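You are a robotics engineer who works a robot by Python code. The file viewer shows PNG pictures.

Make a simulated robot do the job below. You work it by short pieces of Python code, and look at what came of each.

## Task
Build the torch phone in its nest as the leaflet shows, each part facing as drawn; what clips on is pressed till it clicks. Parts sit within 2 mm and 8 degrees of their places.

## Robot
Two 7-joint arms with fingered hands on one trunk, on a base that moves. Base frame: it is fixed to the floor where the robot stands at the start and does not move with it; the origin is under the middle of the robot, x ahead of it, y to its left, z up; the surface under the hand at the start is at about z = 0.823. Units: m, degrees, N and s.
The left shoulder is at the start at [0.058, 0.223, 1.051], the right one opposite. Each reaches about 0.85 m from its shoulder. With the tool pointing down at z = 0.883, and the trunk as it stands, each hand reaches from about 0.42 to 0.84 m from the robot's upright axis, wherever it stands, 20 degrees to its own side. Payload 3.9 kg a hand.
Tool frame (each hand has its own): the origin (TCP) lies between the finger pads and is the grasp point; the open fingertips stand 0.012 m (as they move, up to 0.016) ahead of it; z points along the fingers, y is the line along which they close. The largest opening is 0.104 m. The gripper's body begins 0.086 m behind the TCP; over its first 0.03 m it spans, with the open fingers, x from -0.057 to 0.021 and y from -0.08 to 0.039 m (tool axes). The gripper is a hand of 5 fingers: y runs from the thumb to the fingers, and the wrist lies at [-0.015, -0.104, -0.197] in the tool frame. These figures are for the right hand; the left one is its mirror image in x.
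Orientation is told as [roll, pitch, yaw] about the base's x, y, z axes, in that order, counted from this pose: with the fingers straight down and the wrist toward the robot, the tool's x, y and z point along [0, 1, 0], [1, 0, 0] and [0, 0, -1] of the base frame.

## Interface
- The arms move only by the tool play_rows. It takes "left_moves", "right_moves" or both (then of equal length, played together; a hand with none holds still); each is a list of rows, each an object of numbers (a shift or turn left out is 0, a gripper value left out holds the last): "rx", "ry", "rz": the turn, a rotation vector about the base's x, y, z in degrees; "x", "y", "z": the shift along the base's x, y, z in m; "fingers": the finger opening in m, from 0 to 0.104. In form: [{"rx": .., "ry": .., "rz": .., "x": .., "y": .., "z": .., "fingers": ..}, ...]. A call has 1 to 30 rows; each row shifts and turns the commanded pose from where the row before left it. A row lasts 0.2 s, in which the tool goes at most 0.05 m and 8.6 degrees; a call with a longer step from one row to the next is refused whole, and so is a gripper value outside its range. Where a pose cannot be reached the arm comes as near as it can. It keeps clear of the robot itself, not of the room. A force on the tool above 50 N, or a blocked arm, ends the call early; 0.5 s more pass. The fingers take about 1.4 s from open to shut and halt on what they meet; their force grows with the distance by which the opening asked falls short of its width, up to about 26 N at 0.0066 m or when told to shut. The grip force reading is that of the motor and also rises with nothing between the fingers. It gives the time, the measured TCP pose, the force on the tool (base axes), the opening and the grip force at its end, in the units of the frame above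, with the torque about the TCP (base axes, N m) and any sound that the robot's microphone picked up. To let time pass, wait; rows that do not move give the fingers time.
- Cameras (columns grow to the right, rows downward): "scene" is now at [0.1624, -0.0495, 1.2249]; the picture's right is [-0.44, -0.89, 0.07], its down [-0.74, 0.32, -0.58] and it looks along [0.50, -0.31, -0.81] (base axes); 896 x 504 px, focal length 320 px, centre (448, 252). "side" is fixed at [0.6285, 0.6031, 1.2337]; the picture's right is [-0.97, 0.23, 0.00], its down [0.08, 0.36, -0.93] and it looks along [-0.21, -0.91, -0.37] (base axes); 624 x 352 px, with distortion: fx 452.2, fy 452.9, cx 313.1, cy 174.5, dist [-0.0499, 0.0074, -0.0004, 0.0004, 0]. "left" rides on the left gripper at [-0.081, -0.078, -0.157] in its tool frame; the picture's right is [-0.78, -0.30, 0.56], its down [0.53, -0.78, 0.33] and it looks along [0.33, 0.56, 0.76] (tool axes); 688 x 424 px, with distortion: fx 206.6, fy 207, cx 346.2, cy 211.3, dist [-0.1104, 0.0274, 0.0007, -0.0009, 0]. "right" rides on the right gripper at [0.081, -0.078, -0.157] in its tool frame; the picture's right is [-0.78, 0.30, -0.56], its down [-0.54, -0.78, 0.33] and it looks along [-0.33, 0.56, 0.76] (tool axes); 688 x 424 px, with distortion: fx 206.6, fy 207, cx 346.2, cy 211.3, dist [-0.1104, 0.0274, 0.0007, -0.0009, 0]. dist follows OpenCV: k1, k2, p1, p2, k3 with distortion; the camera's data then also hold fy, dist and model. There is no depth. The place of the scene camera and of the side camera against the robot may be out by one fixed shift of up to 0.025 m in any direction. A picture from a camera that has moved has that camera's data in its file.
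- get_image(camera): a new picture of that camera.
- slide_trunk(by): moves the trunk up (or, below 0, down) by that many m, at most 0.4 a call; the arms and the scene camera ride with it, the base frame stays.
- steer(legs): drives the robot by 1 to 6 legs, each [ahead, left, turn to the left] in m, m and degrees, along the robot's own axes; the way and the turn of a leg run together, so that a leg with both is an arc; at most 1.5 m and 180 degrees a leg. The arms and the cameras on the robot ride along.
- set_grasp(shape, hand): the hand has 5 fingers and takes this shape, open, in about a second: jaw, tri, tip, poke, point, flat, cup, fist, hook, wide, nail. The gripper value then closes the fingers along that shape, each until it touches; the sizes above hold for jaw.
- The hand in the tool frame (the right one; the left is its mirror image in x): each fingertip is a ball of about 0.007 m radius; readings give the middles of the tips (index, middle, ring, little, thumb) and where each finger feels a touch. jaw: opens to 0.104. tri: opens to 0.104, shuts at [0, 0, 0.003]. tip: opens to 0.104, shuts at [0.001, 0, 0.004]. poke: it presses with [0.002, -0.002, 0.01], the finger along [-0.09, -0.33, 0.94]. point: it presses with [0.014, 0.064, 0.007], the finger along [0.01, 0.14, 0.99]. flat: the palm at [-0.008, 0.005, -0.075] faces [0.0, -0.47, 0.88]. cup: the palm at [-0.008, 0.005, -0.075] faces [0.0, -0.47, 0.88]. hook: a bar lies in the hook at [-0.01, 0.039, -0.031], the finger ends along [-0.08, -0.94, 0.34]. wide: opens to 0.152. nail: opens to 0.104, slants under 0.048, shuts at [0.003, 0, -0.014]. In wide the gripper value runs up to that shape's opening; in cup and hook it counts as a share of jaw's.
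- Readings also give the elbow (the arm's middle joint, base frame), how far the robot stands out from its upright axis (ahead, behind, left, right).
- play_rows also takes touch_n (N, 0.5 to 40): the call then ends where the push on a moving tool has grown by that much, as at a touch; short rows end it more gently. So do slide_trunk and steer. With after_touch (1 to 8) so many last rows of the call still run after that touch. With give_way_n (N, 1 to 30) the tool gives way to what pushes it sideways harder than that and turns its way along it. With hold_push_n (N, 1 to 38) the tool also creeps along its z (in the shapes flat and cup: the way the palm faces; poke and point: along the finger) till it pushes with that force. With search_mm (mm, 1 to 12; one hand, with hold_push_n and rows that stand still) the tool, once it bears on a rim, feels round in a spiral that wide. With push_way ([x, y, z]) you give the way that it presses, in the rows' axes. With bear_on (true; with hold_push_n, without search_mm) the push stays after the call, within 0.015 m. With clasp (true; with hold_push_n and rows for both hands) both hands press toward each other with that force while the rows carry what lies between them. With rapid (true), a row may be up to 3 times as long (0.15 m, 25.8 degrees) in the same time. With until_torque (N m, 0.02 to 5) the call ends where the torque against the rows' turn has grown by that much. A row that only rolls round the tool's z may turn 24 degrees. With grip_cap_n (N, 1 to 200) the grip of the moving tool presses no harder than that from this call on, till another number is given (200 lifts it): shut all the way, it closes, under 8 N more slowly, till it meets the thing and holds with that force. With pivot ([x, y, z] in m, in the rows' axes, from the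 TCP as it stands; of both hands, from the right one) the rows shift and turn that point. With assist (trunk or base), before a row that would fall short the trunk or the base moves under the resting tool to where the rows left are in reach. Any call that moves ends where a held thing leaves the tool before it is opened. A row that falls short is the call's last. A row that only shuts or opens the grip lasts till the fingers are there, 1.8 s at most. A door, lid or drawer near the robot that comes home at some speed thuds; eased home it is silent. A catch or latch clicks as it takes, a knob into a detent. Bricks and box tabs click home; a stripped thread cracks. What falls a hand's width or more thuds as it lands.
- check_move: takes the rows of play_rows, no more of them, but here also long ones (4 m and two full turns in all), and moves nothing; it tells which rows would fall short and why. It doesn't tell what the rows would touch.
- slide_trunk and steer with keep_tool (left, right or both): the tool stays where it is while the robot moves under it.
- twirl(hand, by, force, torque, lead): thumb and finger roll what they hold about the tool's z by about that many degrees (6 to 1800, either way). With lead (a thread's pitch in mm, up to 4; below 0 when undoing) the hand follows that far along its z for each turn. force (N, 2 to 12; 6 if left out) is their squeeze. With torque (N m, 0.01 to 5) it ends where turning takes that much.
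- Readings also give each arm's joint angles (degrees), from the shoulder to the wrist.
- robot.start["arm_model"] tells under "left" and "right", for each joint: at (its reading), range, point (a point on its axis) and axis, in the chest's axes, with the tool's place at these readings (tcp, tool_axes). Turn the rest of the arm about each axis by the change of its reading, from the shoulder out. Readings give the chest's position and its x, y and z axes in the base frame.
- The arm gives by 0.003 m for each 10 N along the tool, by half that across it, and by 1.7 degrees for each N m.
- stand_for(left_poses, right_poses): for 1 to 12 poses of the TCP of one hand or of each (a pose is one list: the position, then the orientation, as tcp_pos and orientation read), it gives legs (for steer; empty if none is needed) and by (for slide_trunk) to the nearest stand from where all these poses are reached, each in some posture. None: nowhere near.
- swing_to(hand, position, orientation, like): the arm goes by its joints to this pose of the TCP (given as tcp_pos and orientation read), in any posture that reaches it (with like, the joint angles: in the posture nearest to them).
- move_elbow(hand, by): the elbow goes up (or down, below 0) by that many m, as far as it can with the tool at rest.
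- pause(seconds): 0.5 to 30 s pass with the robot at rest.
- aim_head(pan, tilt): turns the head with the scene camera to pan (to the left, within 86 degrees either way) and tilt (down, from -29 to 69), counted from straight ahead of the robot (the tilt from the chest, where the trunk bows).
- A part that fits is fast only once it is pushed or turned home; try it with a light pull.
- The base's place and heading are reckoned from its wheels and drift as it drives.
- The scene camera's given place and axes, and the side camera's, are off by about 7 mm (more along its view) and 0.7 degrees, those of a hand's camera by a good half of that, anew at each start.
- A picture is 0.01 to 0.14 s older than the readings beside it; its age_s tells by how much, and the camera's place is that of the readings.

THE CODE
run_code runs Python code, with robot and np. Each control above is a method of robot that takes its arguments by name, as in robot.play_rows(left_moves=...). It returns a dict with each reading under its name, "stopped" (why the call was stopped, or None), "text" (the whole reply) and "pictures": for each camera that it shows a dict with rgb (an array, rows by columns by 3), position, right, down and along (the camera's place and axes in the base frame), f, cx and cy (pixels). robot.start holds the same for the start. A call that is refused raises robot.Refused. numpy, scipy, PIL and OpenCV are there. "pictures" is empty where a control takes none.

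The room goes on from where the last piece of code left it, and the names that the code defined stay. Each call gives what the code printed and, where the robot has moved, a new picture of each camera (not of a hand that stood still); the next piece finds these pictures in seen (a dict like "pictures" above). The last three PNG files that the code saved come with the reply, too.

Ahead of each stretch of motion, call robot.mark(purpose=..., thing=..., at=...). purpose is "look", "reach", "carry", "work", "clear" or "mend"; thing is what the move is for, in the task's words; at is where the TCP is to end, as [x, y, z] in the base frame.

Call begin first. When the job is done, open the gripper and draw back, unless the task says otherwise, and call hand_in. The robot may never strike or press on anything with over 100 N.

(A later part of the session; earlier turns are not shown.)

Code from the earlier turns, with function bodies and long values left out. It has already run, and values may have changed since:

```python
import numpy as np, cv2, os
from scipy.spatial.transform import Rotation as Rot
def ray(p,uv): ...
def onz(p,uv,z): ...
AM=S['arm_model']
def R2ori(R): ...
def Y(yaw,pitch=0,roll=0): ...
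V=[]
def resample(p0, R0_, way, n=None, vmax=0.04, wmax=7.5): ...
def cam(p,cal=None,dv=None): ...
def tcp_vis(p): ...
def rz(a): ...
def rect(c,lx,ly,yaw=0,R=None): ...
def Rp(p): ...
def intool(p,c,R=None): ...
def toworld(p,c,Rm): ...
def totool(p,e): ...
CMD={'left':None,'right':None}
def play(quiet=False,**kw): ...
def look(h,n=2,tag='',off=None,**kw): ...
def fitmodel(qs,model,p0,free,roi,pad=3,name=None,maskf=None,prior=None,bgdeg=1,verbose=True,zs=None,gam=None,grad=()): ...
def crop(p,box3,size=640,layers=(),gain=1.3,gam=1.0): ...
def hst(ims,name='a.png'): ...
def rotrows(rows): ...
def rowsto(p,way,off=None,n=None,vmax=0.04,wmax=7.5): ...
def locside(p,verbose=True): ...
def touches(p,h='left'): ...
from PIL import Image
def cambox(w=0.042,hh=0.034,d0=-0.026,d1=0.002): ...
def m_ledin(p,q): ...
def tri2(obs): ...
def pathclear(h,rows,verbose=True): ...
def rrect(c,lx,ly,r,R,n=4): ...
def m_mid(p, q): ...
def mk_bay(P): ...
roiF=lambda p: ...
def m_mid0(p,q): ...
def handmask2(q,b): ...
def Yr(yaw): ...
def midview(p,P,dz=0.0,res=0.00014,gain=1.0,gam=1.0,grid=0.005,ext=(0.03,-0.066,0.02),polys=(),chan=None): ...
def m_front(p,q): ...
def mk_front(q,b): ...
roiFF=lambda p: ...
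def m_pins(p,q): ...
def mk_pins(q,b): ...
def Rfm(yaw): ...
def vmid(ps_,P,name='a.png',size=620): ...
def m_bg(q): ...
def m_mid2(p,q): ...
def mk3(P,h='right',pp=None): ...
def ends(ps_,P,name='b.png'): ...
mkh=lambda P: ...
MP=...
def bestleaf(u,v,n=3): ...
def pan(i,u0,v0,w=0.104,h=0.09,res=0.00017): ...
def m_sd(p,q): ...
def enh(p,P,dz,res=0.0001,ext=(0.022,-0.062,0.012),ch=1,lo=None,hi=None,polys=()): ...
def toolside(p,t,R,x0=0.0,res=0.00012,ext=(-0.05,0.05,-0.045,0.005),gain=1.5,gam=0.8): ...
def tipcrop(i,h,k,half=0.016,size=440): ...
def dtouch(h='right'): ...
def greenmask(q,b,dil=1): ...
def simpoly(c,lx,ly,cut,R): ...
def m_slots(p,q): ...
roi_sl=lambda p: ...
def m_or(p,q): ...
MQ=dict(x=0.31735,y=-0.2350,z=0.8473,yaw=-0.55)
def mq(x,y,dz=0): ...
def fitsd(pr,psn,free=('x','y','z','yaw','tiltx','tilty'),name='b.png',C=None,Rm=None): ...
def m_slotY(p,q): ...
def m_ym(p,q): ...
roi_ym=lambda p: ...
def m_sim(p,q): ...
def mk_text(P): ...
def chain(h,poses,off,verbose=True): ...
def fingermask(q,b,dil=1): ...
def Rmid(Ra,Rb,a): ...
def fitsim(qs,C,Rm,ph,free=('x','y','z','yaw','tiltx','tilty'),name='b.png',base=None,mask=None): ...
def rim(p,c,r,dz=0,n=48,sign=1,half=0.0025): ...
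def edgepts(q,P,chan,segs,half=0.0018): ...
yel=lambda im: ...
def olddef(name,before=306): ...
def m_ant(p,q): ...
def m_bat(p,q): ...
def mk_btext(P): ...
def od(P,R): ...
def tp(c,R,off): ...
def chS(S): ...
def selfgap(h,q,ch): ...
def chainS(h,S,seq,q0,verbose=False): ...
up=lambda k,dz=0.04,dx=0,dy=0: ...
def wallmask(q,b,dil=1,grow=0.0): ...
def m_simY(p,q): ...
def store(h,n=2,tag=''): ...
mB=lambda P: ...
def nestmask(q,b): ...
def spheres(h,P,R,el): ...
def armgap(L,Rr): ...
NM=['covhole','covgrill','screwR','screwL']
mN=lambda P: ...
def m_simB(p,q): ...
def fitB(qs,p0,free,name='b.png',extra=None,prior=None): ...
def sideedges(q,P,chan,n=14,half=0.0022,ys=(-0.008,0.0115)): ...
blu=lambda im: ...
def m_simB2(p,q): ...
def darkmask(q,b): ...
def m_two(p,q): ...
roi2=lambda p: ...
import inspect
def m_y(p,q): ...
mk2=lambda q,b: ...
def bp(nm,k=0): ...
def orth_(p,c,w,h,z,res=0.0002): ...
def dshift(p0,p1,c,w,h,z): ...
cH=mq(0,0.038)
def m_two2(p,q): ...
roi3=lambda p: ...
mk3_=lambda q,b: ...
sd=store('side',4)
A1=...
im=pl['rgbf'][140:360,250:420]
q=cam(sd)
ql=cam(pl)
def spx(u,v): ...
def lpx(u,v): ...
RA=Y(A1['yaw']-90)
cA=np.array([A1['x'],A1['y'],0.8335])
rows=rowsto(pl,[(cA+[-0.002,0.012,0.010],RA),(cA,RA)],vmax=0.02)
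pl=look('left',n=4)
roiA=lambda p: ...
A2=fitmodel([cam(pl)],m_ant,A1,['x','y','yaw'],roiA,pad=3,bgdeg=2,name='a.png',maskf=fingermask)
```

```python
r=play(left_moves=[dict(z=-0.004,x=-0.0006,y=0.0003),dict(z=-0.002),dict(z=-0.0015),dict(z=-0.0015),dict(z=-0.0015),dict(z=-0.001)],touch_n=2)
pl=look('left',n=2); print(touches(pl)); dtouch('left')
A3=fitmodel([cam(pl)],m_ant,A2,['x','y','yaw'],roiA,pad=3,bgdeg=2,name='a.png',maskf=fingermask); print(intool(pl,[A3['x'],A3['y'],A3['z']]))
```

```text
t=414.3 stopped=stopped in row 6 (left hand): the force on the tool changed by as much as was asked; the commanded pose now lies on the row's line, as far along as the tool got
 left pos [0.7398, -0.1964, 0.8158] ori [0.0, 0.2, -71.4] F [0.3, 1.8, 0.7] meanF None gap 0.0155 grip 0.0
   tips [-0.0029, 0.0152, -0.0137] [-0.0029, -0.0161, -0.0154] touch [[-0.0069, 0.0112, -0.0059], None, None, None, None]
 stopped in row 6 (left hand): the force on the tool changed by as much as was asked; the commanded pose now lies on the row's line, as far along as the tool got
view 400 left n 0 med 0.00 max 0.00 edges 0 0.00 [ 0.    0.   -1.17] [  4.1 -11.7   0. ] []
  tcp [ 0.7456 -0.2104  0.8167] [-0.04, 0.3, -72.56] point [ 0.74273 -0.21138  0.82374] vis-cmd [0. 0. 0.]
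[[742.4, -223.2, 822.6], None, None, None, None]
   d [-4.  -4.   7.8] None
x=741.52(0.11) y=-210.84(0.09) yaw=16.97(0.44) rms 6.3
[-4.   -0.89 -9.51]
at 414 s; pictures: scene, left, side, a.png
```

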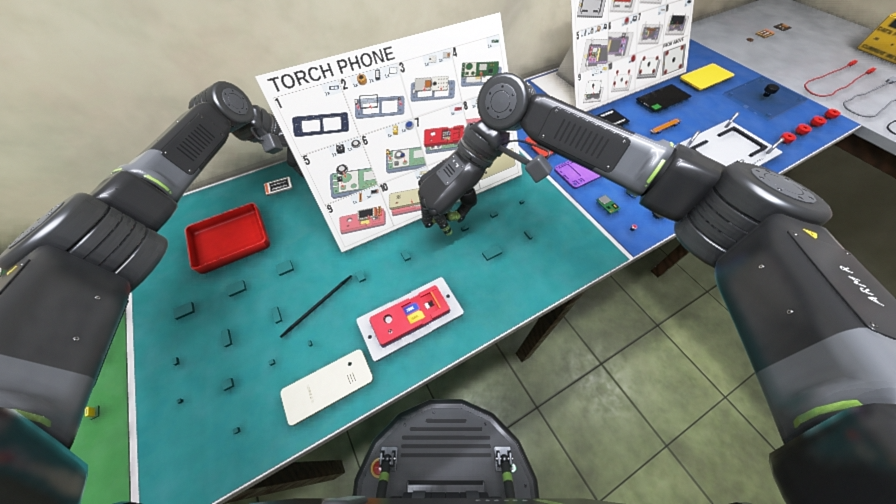

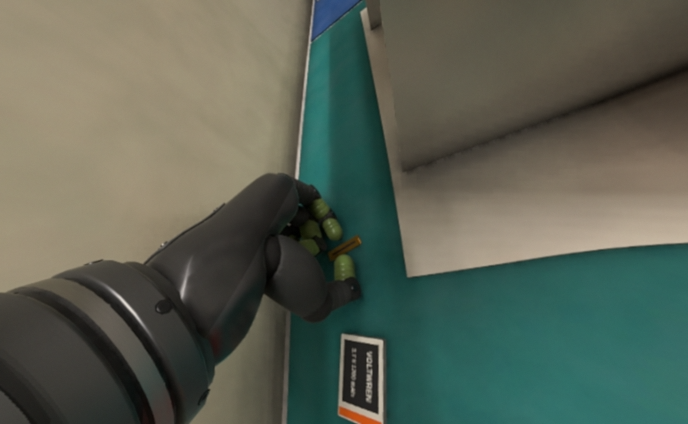

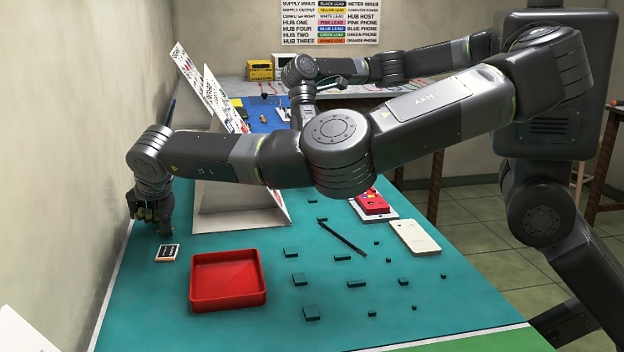

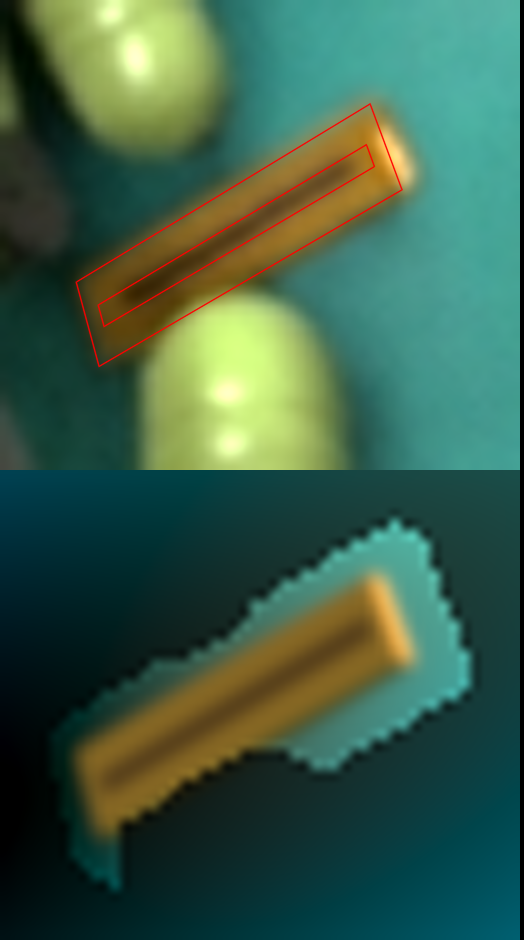

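```python
r=play(left_moves=[dict(),dict(),dict(fingers=0.0),dict(),dict()],hold_push_n=3,push_way=[0,0,-1],grip_cap_n=4); dtouch('left')
pl=look('left',n=2); print(touches(pl))
A4=fitmodel([cam(pl)],m_ant,A3,['x','y','yaw'],roiA,pad=3,bgdeg=2,name='a.png',maskf=fingermask); print(intool(pl,[A4['x'],A4['y'],A4['z']]))
```

```text
t=416.1 stopped=None
 left pos [0.7403, -0.1966, 0.8154] ori [0.1, 0.2, -71.4] F [0.9, -0.7, 3.1] meanF [0.58, -0.92, 2.37] gap 0.0055 grip 3.8
   tips [-0.0041, 0.0083, -0.0144] [-0.002, -0.0119, -0.016] touch [[-0.0026, 0.0064, -0.0076], None, None, None, [0.0006, -0.0056, -0.0076]]
   d [ 1.5 -1.9  6.8] [2.6 6.3 8.4]
view 401 left n 0 med 0.00 max 0.00 edges 0 0.00 [ 0.    0.   -1.17] [  4.1 -11.6   0. ] []
  tcp [ 0.7443 -0.2104  0.8177] [0.08, 0.12, -72.51] point [ 0.74142 -0.21131  0.82465] vis-cmd [0. 0. 0.]
[[743.7, -217.3, 825.2], None, None, None, [743.2, -204.9, 825.3]]
x=740.93(0.11) y=-207.90(0.18) yaw=23.00(0.77) rms 6.7
[-2.44 -3.4  -8.6 ]
at 416 s; pictures: scene, left, side, a.png
```

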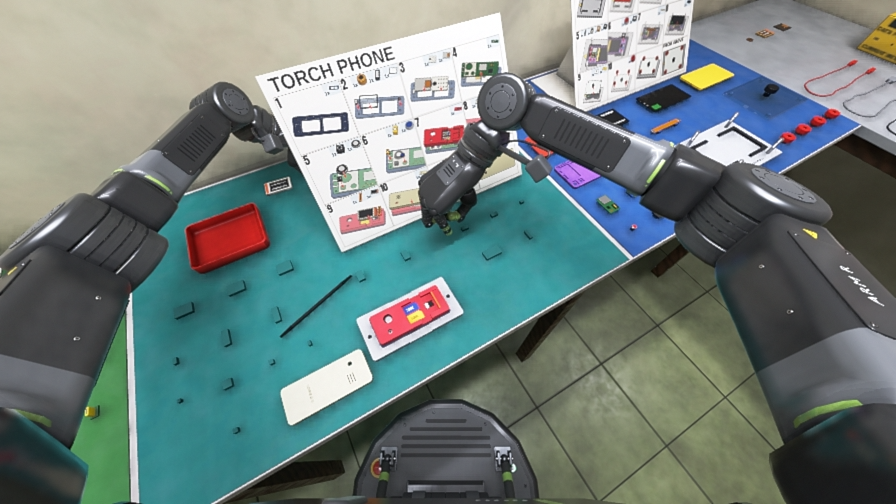

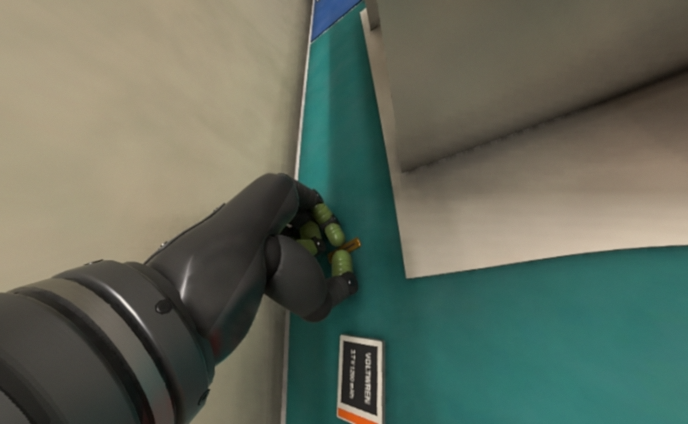

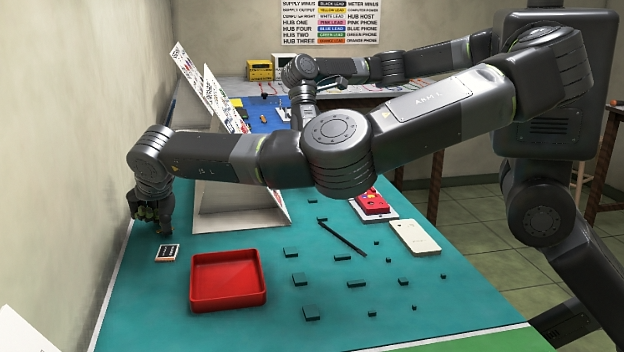

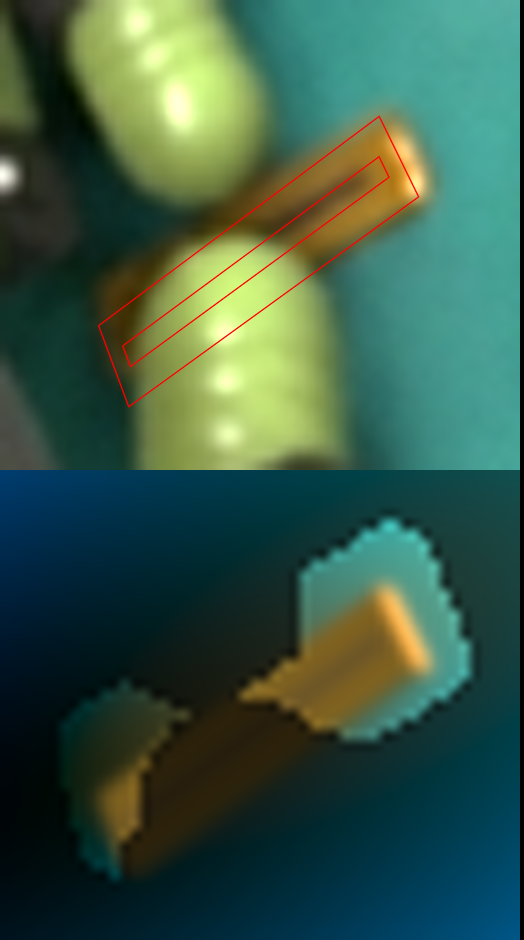

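```python
robot.mark(purpose='carry',thing='antenna',at=[0.3185,-0.291,0.841])
r=play(left_moves=[dict(z=0.002),dict(z=0.003),dict(z=0.005),dict(z=0.008,x=-0.002,y=0.002),dict()]); dtouch('left')
pl=look('left',n=4)
im=pl['rgbf'][205:295,300:390]; Image.fromarray(cv2.resize(np.clip(im*1.6,0,255).astype(np.uint8),None,fx=9,fy=9,interpolation=cv2.INTER_CUBIC)).save('a.png')
```

```text
t=417.3 stopped=None
 left pos [0.7388, -0.1935, 0.8321] ori [0.1, 0.3, -71.4] F [-0.4, 0.4, 0.4] meanF None gap 0.0049 grip 3.8
   tips [-0.0041, 0.0083, -0.0144] [-0.0022, -0.0118, -0.015] touch [[0.0014, 0.0027, -0.0083], None, None, None, [0.002, -0.0057, -0.0078]]
   d [ 5.5 -5.6  6.1] [4.2 6.1 7.2]
view 402 left n 0 med 0.00 max 0.00 edges 0 0.00 [ 0.    0.   -1.17] [  4.1 -11.6   0. ] []
  tcp [ 0.743  -0.2083  0.8306] [0.16, 0.32, -72.57] point [ 0.74016 -0.20924  0.83761] vis-cmd [ 0.7  0.1 -5. ]
at 417 s; pictures: scene, left, side, a.png
```

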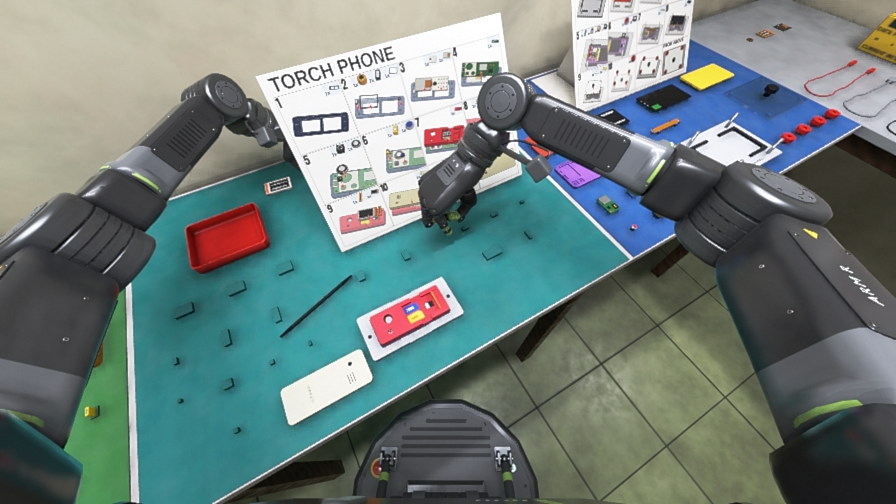

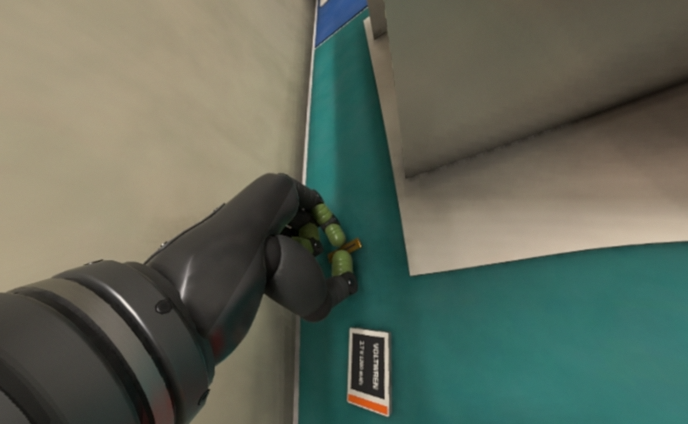

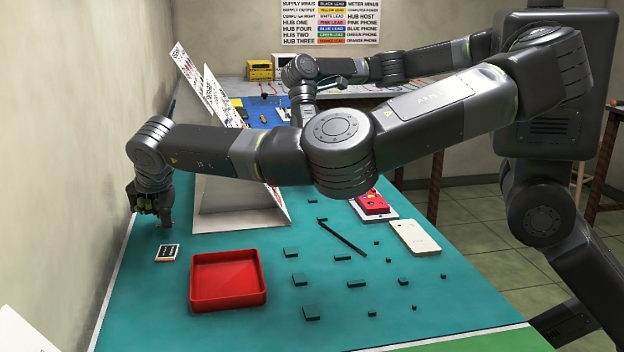

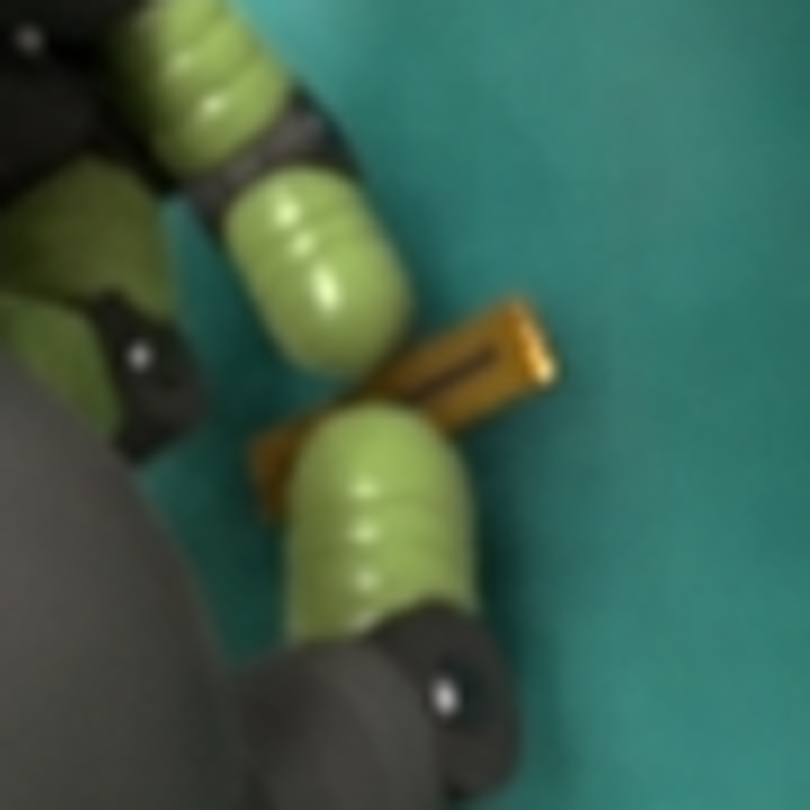

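```python
print(MP)
for v in (394,395,396): print(v,'holes',dshift(V[v],V[v],cH,0.04,0.034,0.8473))
Image.fromarray(np.hstack([midview(V[v],MQ,dz=0,grid=0.005,gain=1.0,ext=(0.03,-0.068,-0.03),res=0.00007) for v in (394,396,395)])).save('a.png')
def enh2(v,dz=0):
    im=midview(V[v],MQ,dz=dz,grid=0,gain=1.0,ext=(0.03,-0.068,-0.03),res=0.00007).astype(float)
    g=im.mean(2); c=np.median(g[200:650,280:420]); return np.clip((g-c)*9+128,0,255).astype(np.uint8)
Image.fromarray(np.hstack([enh2(v) for v in (394,396,395)])).save('b.png')
```

```text
{'x': np.float64(0.3168952679037146), 'y': np.float64(-0.23528194708966907), 'z': np.float64(0.8471430233755629), 'yaw': np.float64(-0.42637379722730256), 'lx': np.float64(0.05142227742671026), 'ly': np.float64(0.1228879874834073), 'rc': np.float64(0.004974413066781654), 'h': 0.0105, 'hx1': np.float64(0.008193662787845491), 'hy1': np.float64(0.03589336392174175), 'hr1': np.float64(0.007255310415561288), 'hx2': np.float64(-0.013029419849395457), 'hy2': np.float64(0.040777318240711694), 'hr2': np.float64(0.0031695045170217245), 'blur': 1.0, 'tiltx': np.float64(-0.23651967150498263), 'tilty': np.float64(0.945665841159525), 'rms': np.float64(19.250070573064733)}
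394 holes [0. 0.]
395 holes [0. 0.]
396 holes [0. 0.]
at 417 s; pictures: a.png, b.png
```

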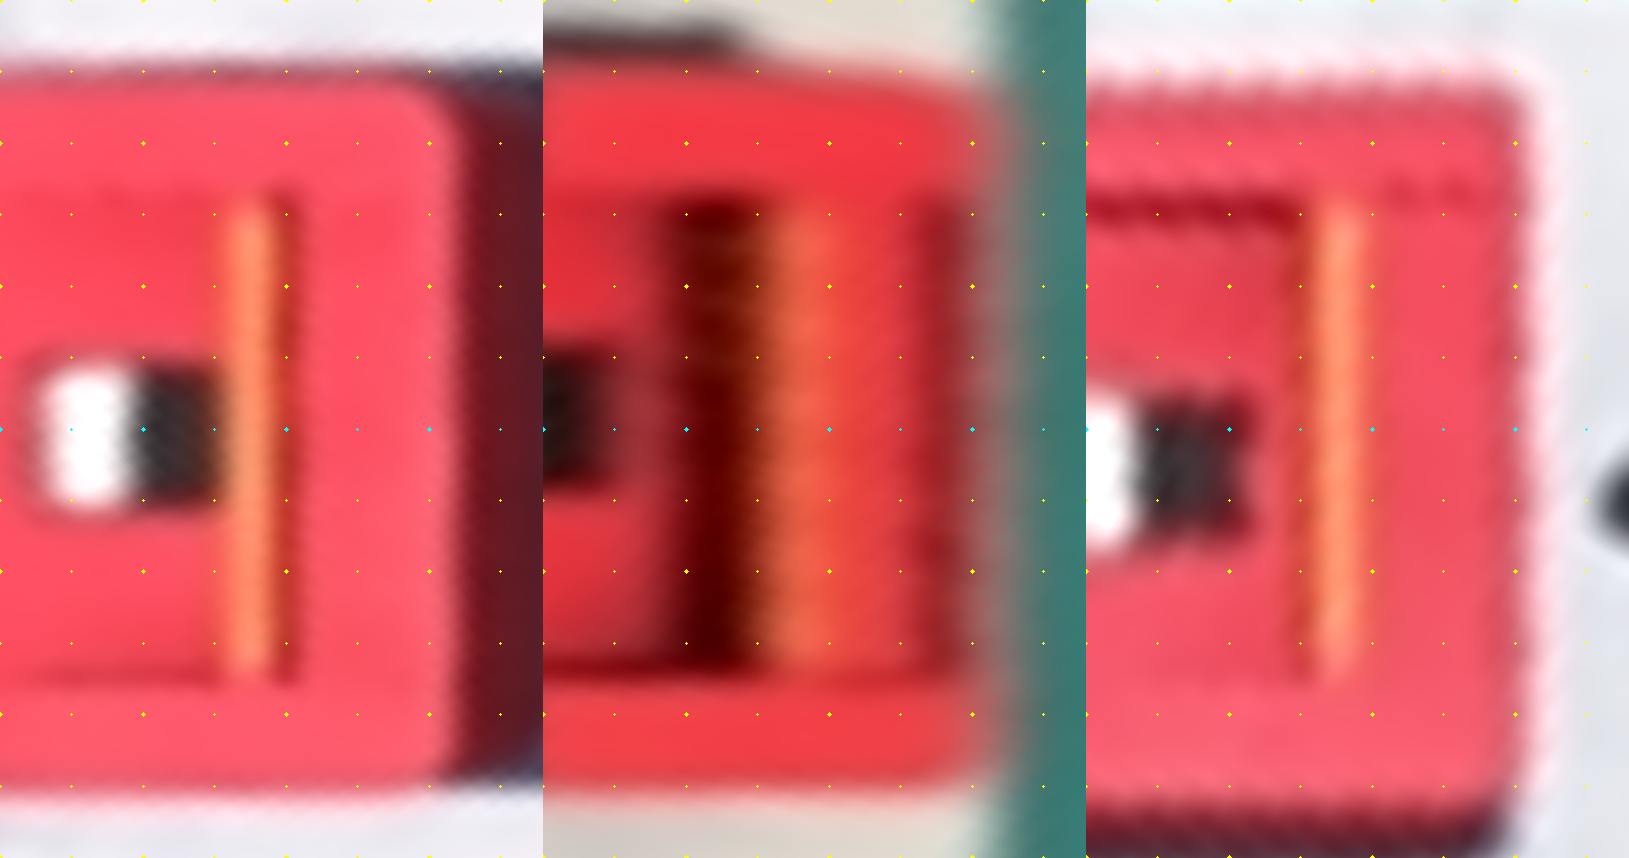

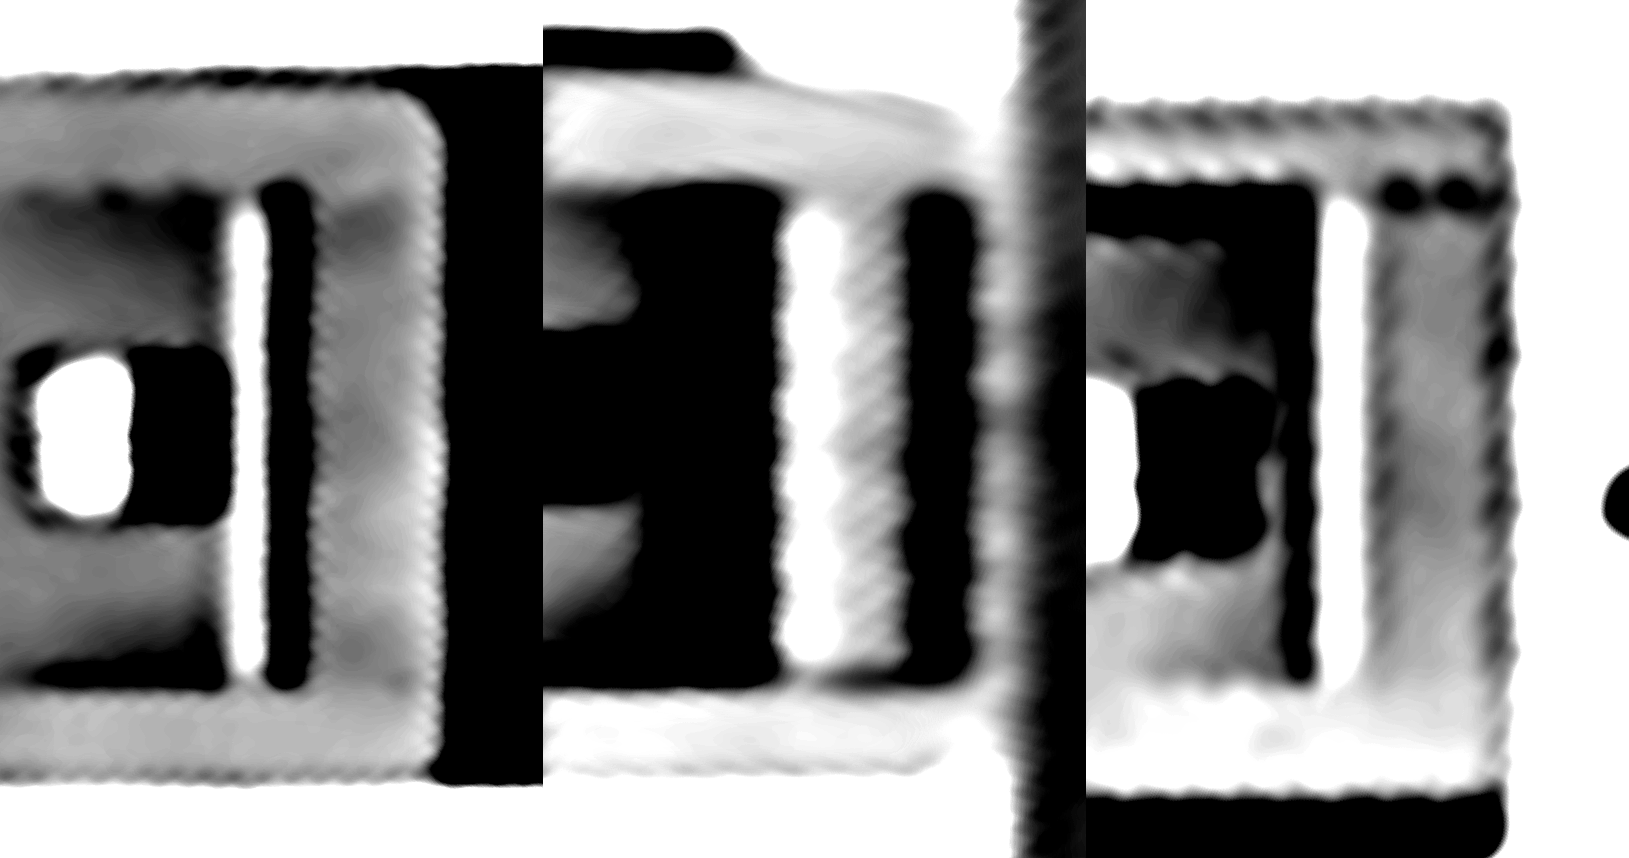

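```python
def pocket(c,R,x0,x1,y0,y1,d,cp,lab):
    W=lambda x,y,z=0:c+R@[x,y,z]
    top=np.array([W(x0,y0),W(x1,y0),W(x1,y1),W(x0,y1)]); bot=top-R[:,2]*d; L=[(lab+'f',top,None)]; cen=top.mean(0)
    for i in range(4):
        a,b=top[i],top[(i+1)%4]; n=cen-(a+b)/2
        if n@(cp-a)>0: L.append((lab+str(i),np.array([a,b,bot[(i+1)%4],bot[i]]),top))
    return L
def m_slot(p,q):
    c=np.array([p['x'],p['y'],p['z']]); R=Rp(p); cp=q['position']
    L=pocket(c,R,-p['bw']/2,p['bw']/2,p['b0'],p['b0']+0.02,0.0055,cp,'B')
    L+=[('o',rect(c+R@[0,p['oy'],0],p['ow'],p['ol'],R=R),None)]
    L+=pocket(c,R,-p['sw']/2,p['sw']/2,p['sy']-p['sl']/2,p['sy']+p['sl']/2,p['d'],cp,'S')
    L+=[('out',np.array([c+R@[a,b,0] for a,b in((-0.04,p['e']),(0.04,p['e']),(0.04,p['e']-0.02),(-0.04,p['e']-0.02))]),None)]
    return L
S0=dict(x=0.31685,y=-0.2350,z=0.8473,yaw=-0.55,bw=0.0344,b0=-0.0455,oy=-0.0476,ow=0.034,ol=0.003,sw=0.0344,sy=-0.0542,sl=0.0094,d=0.0018,e=-0.0615,blur=1.1)
roiS=lambda p:np.array([mq(a,b) for a,b in((0.021,-0.0445),(-0.021,-0.0445),(-0.021,-0.0595),(0.021,-0.0595))])
S1=fitmodel([cam(V[i]) for i in(394,396,395)],m_slot,S0,['x','z','yaw','b0','oy','ow','ol','sw','sy','sl','d','e','blur'],roiS,pad=1,name='a.png')
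```

```text
x=316.85(0.17) z=847.40(0.08) yaw=-0.71(0.18) b0=-45.73(0.16) oy=-47.59(0.12) ow=31.70(0.52) ol=2.65(0.33) sw=34.76(0.37) sy=-54.26(0.09) sl=10.16(0.30) d=2.24(0.17) e=-60.09(0.31) blur=0.86(0.05) rms 9.0
at 417 s; pictures: a.png
```

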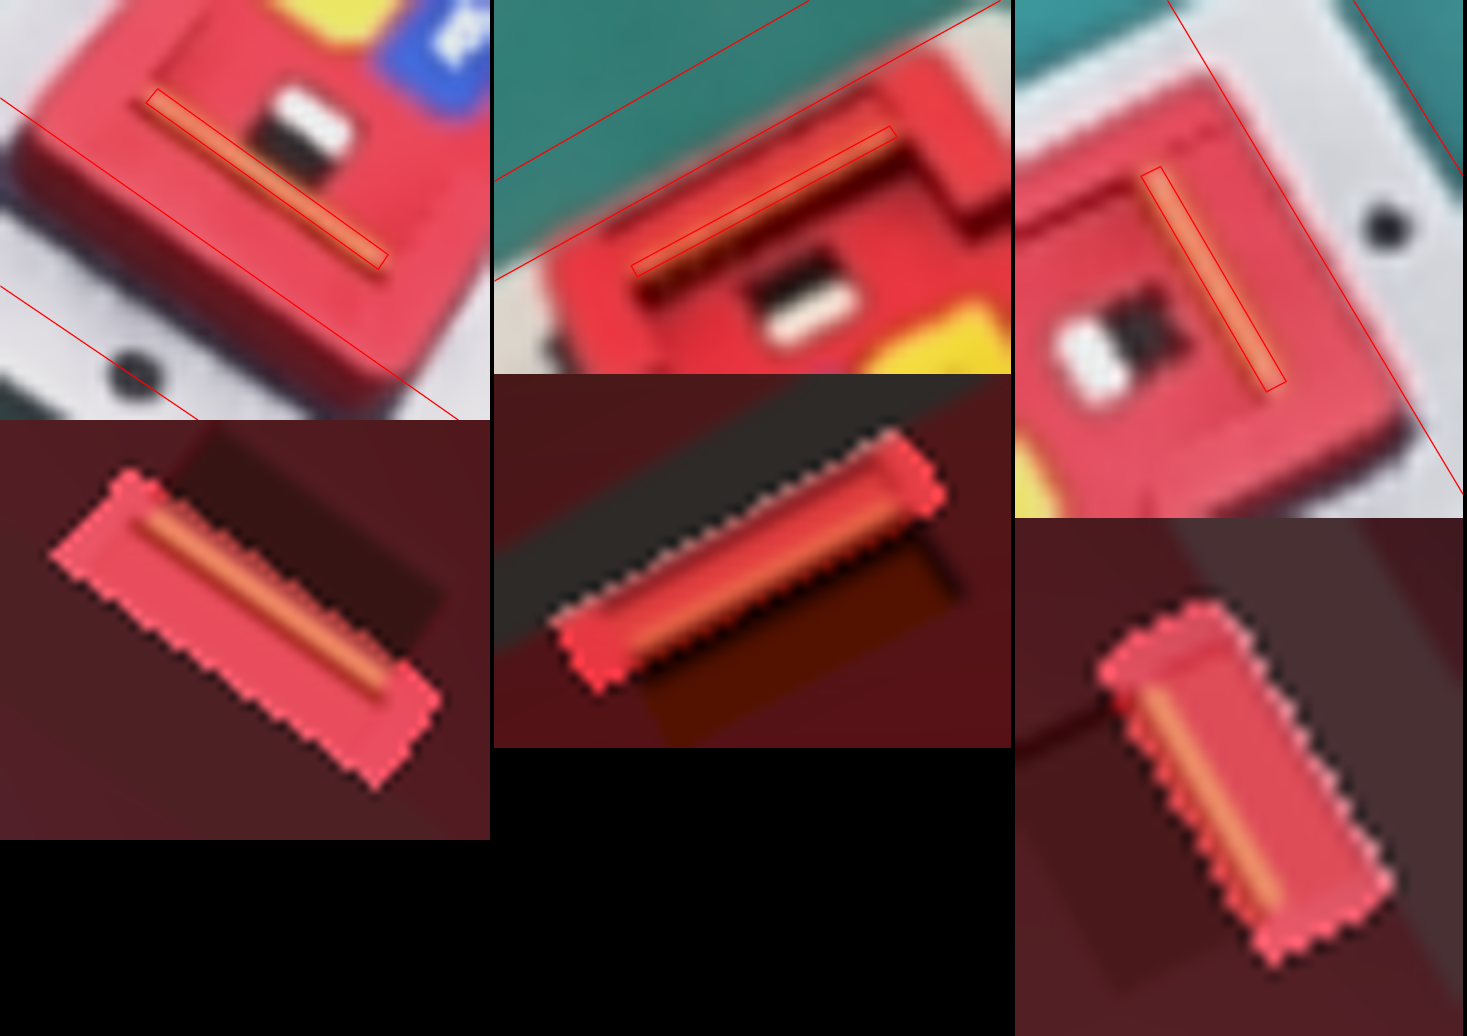

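```python
MQ=dict(x=0.31685,y=-0.2350,z=0.8473,yaw=-0.6)
PAN=np.array([S1['x'],S1['y'],0.8473])+rz(S1['yaw'])@[0,S1['sy'],0]; print(PAN)
def capm(q,b):
    im=q['rgbf'][b[1]:b[3],b[0]:b[2]]; R_,G,B=im[...,0],im[...,1],im[...,2]
    m=((G>1.2*B+4)&(G>1.03*R_)&(R_>0.95*B)).astype(np.uint8); m=cv2.morphologyEx(m,cv2.MORPH_OPEN,np.ones((3,3),np.uint8))
    return cv2.dilate(m,np.ones((3,3),np.uint8))>0
t,R=tcp_vis(pl); c=t+R@[-0.0035,-0.0015,-0.0093]
A5=fitmodel([cam(pl)],m_ant,dict(A3,x=c[0],y=c[1],z=c[2],lx=0.0338,ly=0.009,h=0.002,klx=0.027,yaw=16),['x','y','yaw','klx'],lambda p:rect([p['x'],p['y'],p['z']-0.001],0.036,0.012,yaw=p['yaw']),pad=3,bgdeg=2,name='a.png',maskf=capm)
OA,RAo=totool(pl,A5); print(np.round(OA*1e3,2),A5['yaw']-R2ori(R)[2])
RB=Y(-0.6-(A5['yaw']-R2ori(R)[2]))
way=[(np.array([0.728,-0.13,0.866]),RA),(np.array([0.70,-0.095,0.872]),RA),(np.array([0.56,-0.09,0.872]),Y(-76)),(np.array([0.47,-0.11,0.872]),Y(-80)),(np.array([0.36,-0.23,0.868]),Y(-88)),(PAN+[0,0,0.014],RB)]
def easeway(t,R,way,off,v=0.024,w=6):
    fine=resample(t,R,[(np.array(a[0])-a[1]@off,a[1]) for a in way],vmax=v/8,wmax=w/8)
    P=np.cumsum([[0,0,0]]+[[f[k] for k in 'xyz'] for f in fine],0); Rs=[np.eye(3)]
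    for f in fine: Rs.append(Rot.from_rotvec(np.radians([f[k] for k in('rx','ry','rz')])).as_matrix()@Rs[-1])
    N=len(fine); steps=[2,4,6]; n=max(1,int(np.ceil((N-24)/8))); steps=np.array([2,4,6]+[8]*n+[6,4,2],float); idx=np.round(np.r_[0,np.cumsum(steps)]/steps.sum()*N).astype(int)
    from scipy.ndimage import gaussian_filter1d
    Q=np.vstack([2*P[0]-P[:0:-1],P,2*P[-1]-P[-2::-1]]); Q=gaussian_filter1d(Q,5,axis=0)[N:2*N+1]
    rows=[]
    for a,b in zip(idx[:-1],idx[1:]):
        d=Q[b]-Q[a]; rv=np.degrees(Rot.from_matrix(Rs[b]@Rs[a].T).as_rotvec()); rows.append({k:float(x) for k,x in zip(('x','y','z','rx','ry','rz'),np.r_[d,rv])})
    return rotrows(rows)
rows=easeway(t,R,way,OA,v=0.026); print(len(rows))
_=pathclear('left',rows); print(armgap(rows,[{}]*len(rows))); print(robot.check_move(left_moves=rows)['text'][:300] if len(rows)<=30 else '')
```

```text
[ 0.31617802 -0.28925105  0.8473    ]
x=739.70(0.10) y=-206.24(0.15) yaw=16.66(0.59) klx=29.47(3.69) rms 7.0
[-2.54 -3.01 -9.29] 89.23107745879125
26
0 [ 0.741 -0.201  0.834] [ 69  34 -59  45  88 -59 -43] 0 [0.46 0.07 1.05] [(10, 'wall', 'knuckles'), (21, 'table', 'thumbIP')]
1 [ 0.739 -0.189  0.838] [ 69  36 -59  48  89 -60 -43] 0 [0.46 0.09 1.05] [(12, 'wall', 'knuckles'), (25, 'table', 'thumbIP')]
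2 [ 0.736 -0.171  0.845] [ 68  40 -58  52  89 -60 -42] 0 [0.46 0.11 1.05] [(14, 'wall', 'knuckles'), (31, 'table', 'thumbIP')]
3 [ 0.732 -0.147  0.853] [ 67  44 -57  57  91 -61 -42] 0 [0.45 0.13 1.05] [(19, 'wall', 'knuckles'), (39, 'table', 'thumbIP')]
4 [ 0.723 -0.124  0.859] [ 65  49 -57  62  92 -62 -41] 0 [0.45 0.16 1.06] [(28, 'wall', 'knuckles'), (45, 'table', 'thumbIP')]
5 [ 0.707 -0.106  0.863] [ 63  53 -56  69  92 -61 -38] 0 [0.44 0.19 1.06] [(43, 'wall', 'knuckles'), (49, 'table', 'thumbIP')]
6 [ 0.686 -0.096  0.864] [ 60  58 -56  76  93 -60 -35] 0 [0.42 0.21 1.06] [(50, 'table', 'thumbIP'), (65, 'wall', 'knuckles')]
7 [ 0.66  -0.095  0.864] [ 58  61 -56  84  92 -58 -32] 0 [0.41 0.23 1.06] [(51, 'table', 'thumbIP'), (87, 'leaflet', 'knuckles')]
8 [ 0.634 -0.094  0.864] [ 56  64 -57  90  91 -56 -28] 0 [0.41 0.24 1.07] [(51, 'table', 'thumbIP'), (69, 'leaflet', 'knuckles')]
9 [ 0.608 -0.093  0.864] [ 54  67 -57  97  90 -54 -25] 0 [0.4  0.26 1.07] [(51, 'table', 'thumbIP'), (52, 'leaflet', 'knuckles')]
10 [ 0.583 -0.092  0.864] [ 53  70 -58 103  89 -52 -21] 0 [0.39 0.27 1.08] [(39, 'leaflet', 'knuckles'), (51, 'table', 'thumbIP')]
11 [ 0.557 -0.093  0.864] [ 52  73 -58 109  87 -50 -17] 0 [0.38 0.28 1.09] [(26, 'leaflet', 'PIP'), (51, 'table', 'thumbIP')]
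12 [ 0.531 -0.098  0.864] [ 51  74 -59 114  84 -49 -14] 0 [0.38 0.28 1.09] [(18, 'leaflet', 'PIP'), (51, 'table', 'thumbIP')]
13 [ 0.506 -0.104  0.864] [ 50  75 -59 119  81 -49 -10] 0 [0.37 0.29 1.09] [(24, 'leaflet', 'knuckles'), (51, 'table', 'thumbIP')]
14 [ 0.482 -0.111  0.864] [ 49  75 -60 123  77 -49  -5] 0 [0.37 0.29 1.09] [(32, 'leaflet', 'index'), (51, 'table', 'thumbIP')]
15 [ 0.461 -0.125  0.864] [ 49  73 -60 126  73 -50  -1] 0 [0.38 0.28 1.08] [(40, 'leaflet', 'index'), (50, 'table', 'thumbIP')]
16 [ 0.443 -0.143  0.863] [ 49  70 -61 128  69 -52   3] 0 [0.38 0.27 1.07] [(49, 'leaflet', 'little'), (50, 'table', 'thumbIP')]
17 [ 0.426 -0.162  0.863] [ 50  66 -61 130  66 -55   7] 0 [0.39 0.25 1.06] [(49, 'table', 'thumbIP'), (60, 'leaflet', 'little')]
18 [ 0.408 -0.181  0.862] [ 50  61 -62 131  62 -58  11] 0 [0.4  0.23 1.04] [(48, 'table', 'thumbIP'), (75, 'leaflet', 'little')]
19 [ 0.39  -0.2    0.861] [ 51  57 -63 131  59 -61  14] 0 [0.41 0.21 1.03] [(48, 'table', 'thumbIP'), (90, 'leaflet', 'little')]
20 [ 0.373 -0.22   0.861] [ 51  52 -65 132  56 -63  16] 0 [0.42 0.19 1.02] [(47, 'table', 'thumbIP'), (105, 'leaflet', 'little')]
21 [ 0.356 -0.239  0.859] [ 52  47 -66 131  53 -66  19] 0 [0.42 0.16 1.01] [(46, 'table', 'thumbIP'), (118, 'leaflet', 'little')]
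22 [ 0.341 -0.26   0.857] [ 52  42 -67 130  50 -69  21] 0 [0.42 0.14 0.99] [(43, 'table', 'thumbIP'), (131, 'leaflet', 'little')]
23 [ 0.329 -0.276  0.855] [ 53  38 -69 129  48 -70  23] 0 [0.42 0.12 0.99] [(42, 'table', 'thumbIP'), (140, 'leaflet', 'little')]
24 [ 0.322 -0.286  0.854] [ 53  36 -69 129  47 -71  24] 0 [0.42 0.1  0.98] [(40, 'table', 'thumbIP'), (146, 'leaflet', 'little')]
25 [ 0.318 -0.291  0.853] [ 53  35 -70 128  46 -72  24] 0 [0.42 0.1  0.98] [(40, 'table', 'thumbIP'), (149, 'leaflet', 'little')]
[221, 229, 241, 258, 271, 278, 277, 260, 240, 222, 204, 187, 169, 152, 137, 117, 94, 71, 51, 33, 14, 1, 0, 6, 12, 16]
every row is in reach
left fingertips at the last pose, as now bent (base frame): [[0.312, -0.294, 0.868], [0.323, -0.282, 0.909], [0.34, -0.279, 0.916], [0.352, -0.278, 0.921], [0.313, -0.274, 0.869]]
at 417 s; pictures: scene, side, a.png
```

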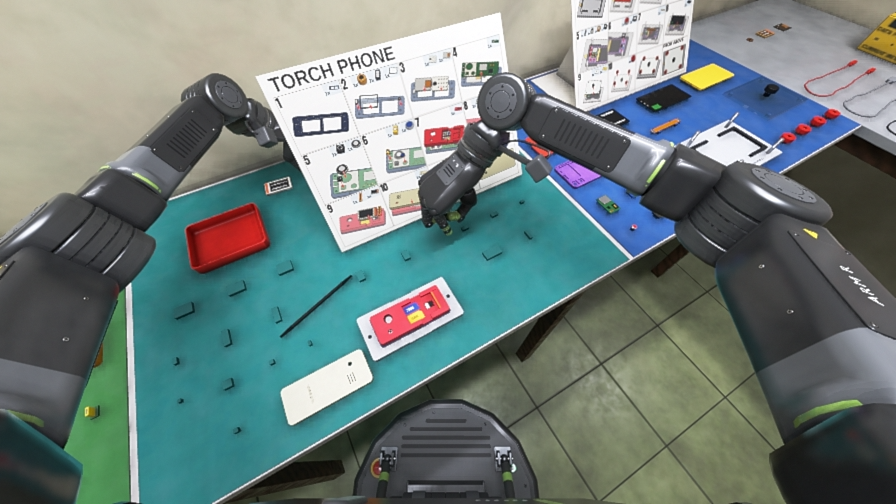

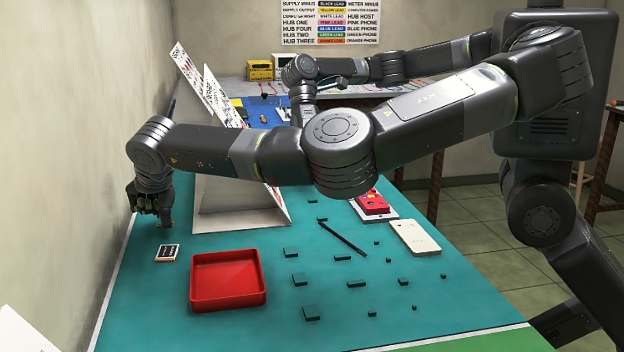

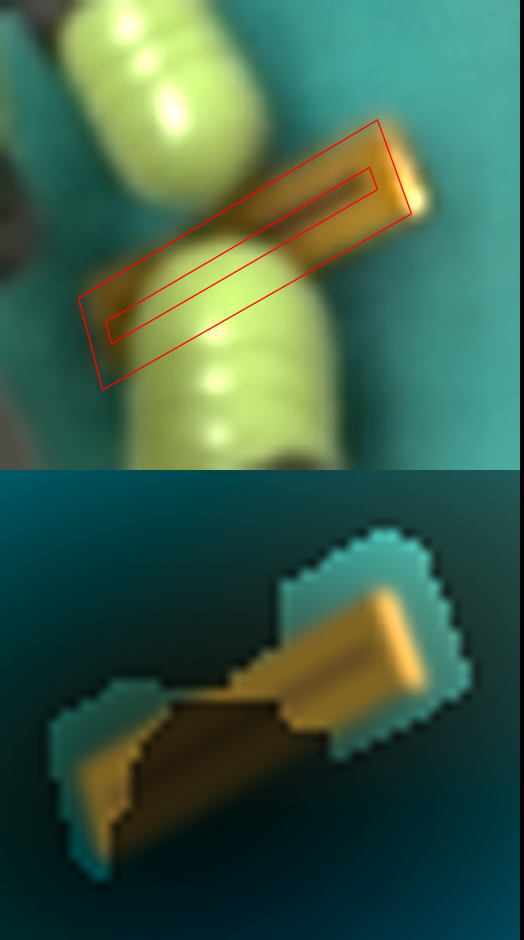

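```python
way=[(np.array([0.728,-0.13,0.866]),RA),(np.array([0.70,-0.09,0.872]),RA),(np.array([0.54,-0.085,0.872]),Y(-76)),(np.array([0.46,-0.11,0.872]),Y(-80)),(np.array([0.325,-0.225,0.868]),Y(-88)),(PAN+[0,0,0.014],RB)]
rows=easeway(t,R,way,OA,v=0.026); print(len(rows))
print(pathclear('left',rows,False)); print(armgap(rows,[{}]*len(rows))); print(robot.check_move(left_moves=rows)['text'][:300]); print(AM['left']['range'])
```

```text
27
[10, 12, 14, 19, 27, 41, 50, 51, 51, 51, 45, 34, 26, 27, 33, 42, 50, 49, 49, 48, 48, 47, 46, 44, 42, 41, 40]
[221, 229, 241, 258, 272, 281, 282, 266, 247, 228, 211, 195, 179, 164, 147, 130, 111, 90, 72, 57, 41, 31, 25, 18, 16, 15, 16]
every row is in reach
left fingertips at the last pose, as now bent (base frame): [[0.312, -0.294, 0.868], [0.323, -0.283, 0.909], [0.34, -0.279, 0.916], [0.352, -0.279, 0.921], [0.313, -0.274, 0.869]]
[[-66.0, 170.0], [-23.0, 147.0], [-147.0, 147.0], [2.0, 144.0], [-164.0, 164.0], [-115.0, 115.0], [-172.0, 172.0]]
at 417 s; pictures: scene, side
```

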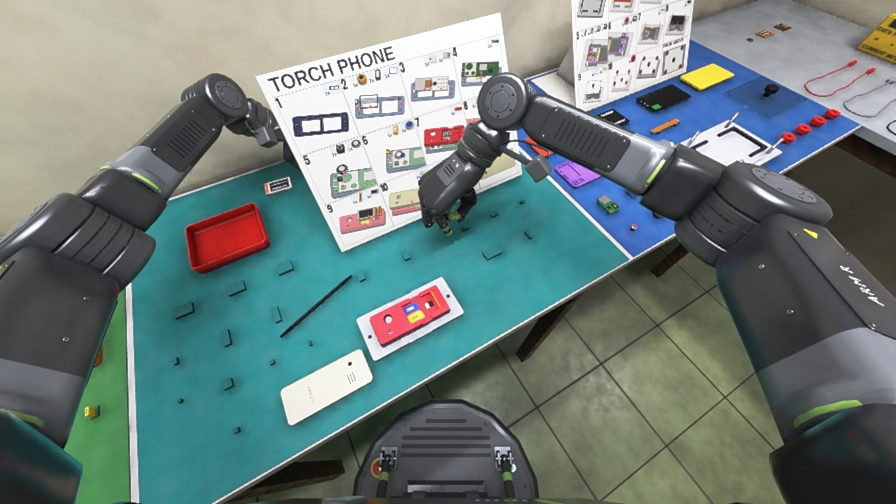

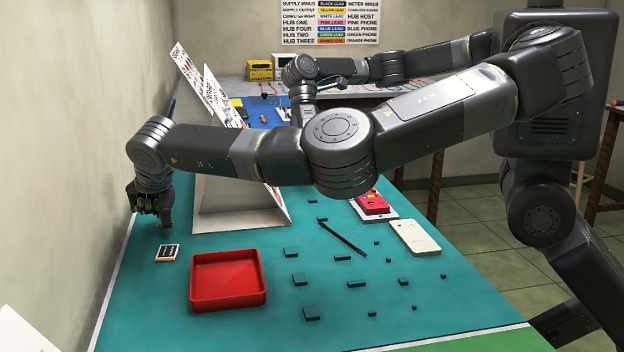

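```python
r=play(left_moves=rows); dtouch('left'); CMD['left']=None
pl=look('left',n=4,off=OA); pr=look('right',n=4,names=NM); s=look('scene',n=4)
e=toworld(pl,OA,RAo); print(e)
box=rect([e['x'],e['y'],0.855],0.06,0.05)
hst([crop(v,box,560,gain=1.1) for v in (pl,pr,s)],'a.png')
```

```text
t=423.9 stopped=None
 left pos [0.3146, -0.286, 0.853] ori [-0.2, -0.4, -88.5] F [-0.1, 0.2, 0.2] meanF None gap 0.0049 grip 4.1
   tips [-0.0041, 0.0083, -0.0144] [-0.0022, -0.0118, -0.015] touch [[0.0014, 0.0035, -0.0072], None, None, None, [0.0027, -0.0063, -0.0082]]
   d [ 5.5 -4.8  7.2] [4.9 5.5 6.8]
view 403 left n 0 med 0.00 max 0.00 edges 42 0.06 [ 0.03  0.01 -1.29] [ 2.7 -3.6  0.1] []
  tcp [ 0.3185 -0.2925  0.854 ] [-0.07, -0.38, -89.67] point [ 0.31595 -0.2894   0.86323] vis-cmd [0. 0. 0.]
view 404 right n 0 med 0.00 max 0.00 edges 36 0.05 [-0.   -0.02 -1.17] [-1.3 -5.4  0.3] []
  tcp [ 0.409  -0.3603  0.8821] [0.26, 0.11, 89.85] point [ 0.40599 -0.36031  0.88916] vis-cmd [-2.8 -2.2 -2.9]
view 405 scene n 18 med 0.06 max 0.24 edges 66 0.08 [-0.04  0.02 -1.29] [8.8 2.2 0.2] ['screwL', 'covhole', 'covgrill']
{'x': np.float64(0.31595221694472336), 'y': np.float64(-0.28940406918937167), 'z': np.float64(0.8632271561636563), 'tiltx': np.float64(-0.698067375635765), 'tilty': np.float64(0.22526925949903293), 'yaw': np.float64(-0.444254163987454)}
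at 424 s; pictures: scene, left, side, a.png
```

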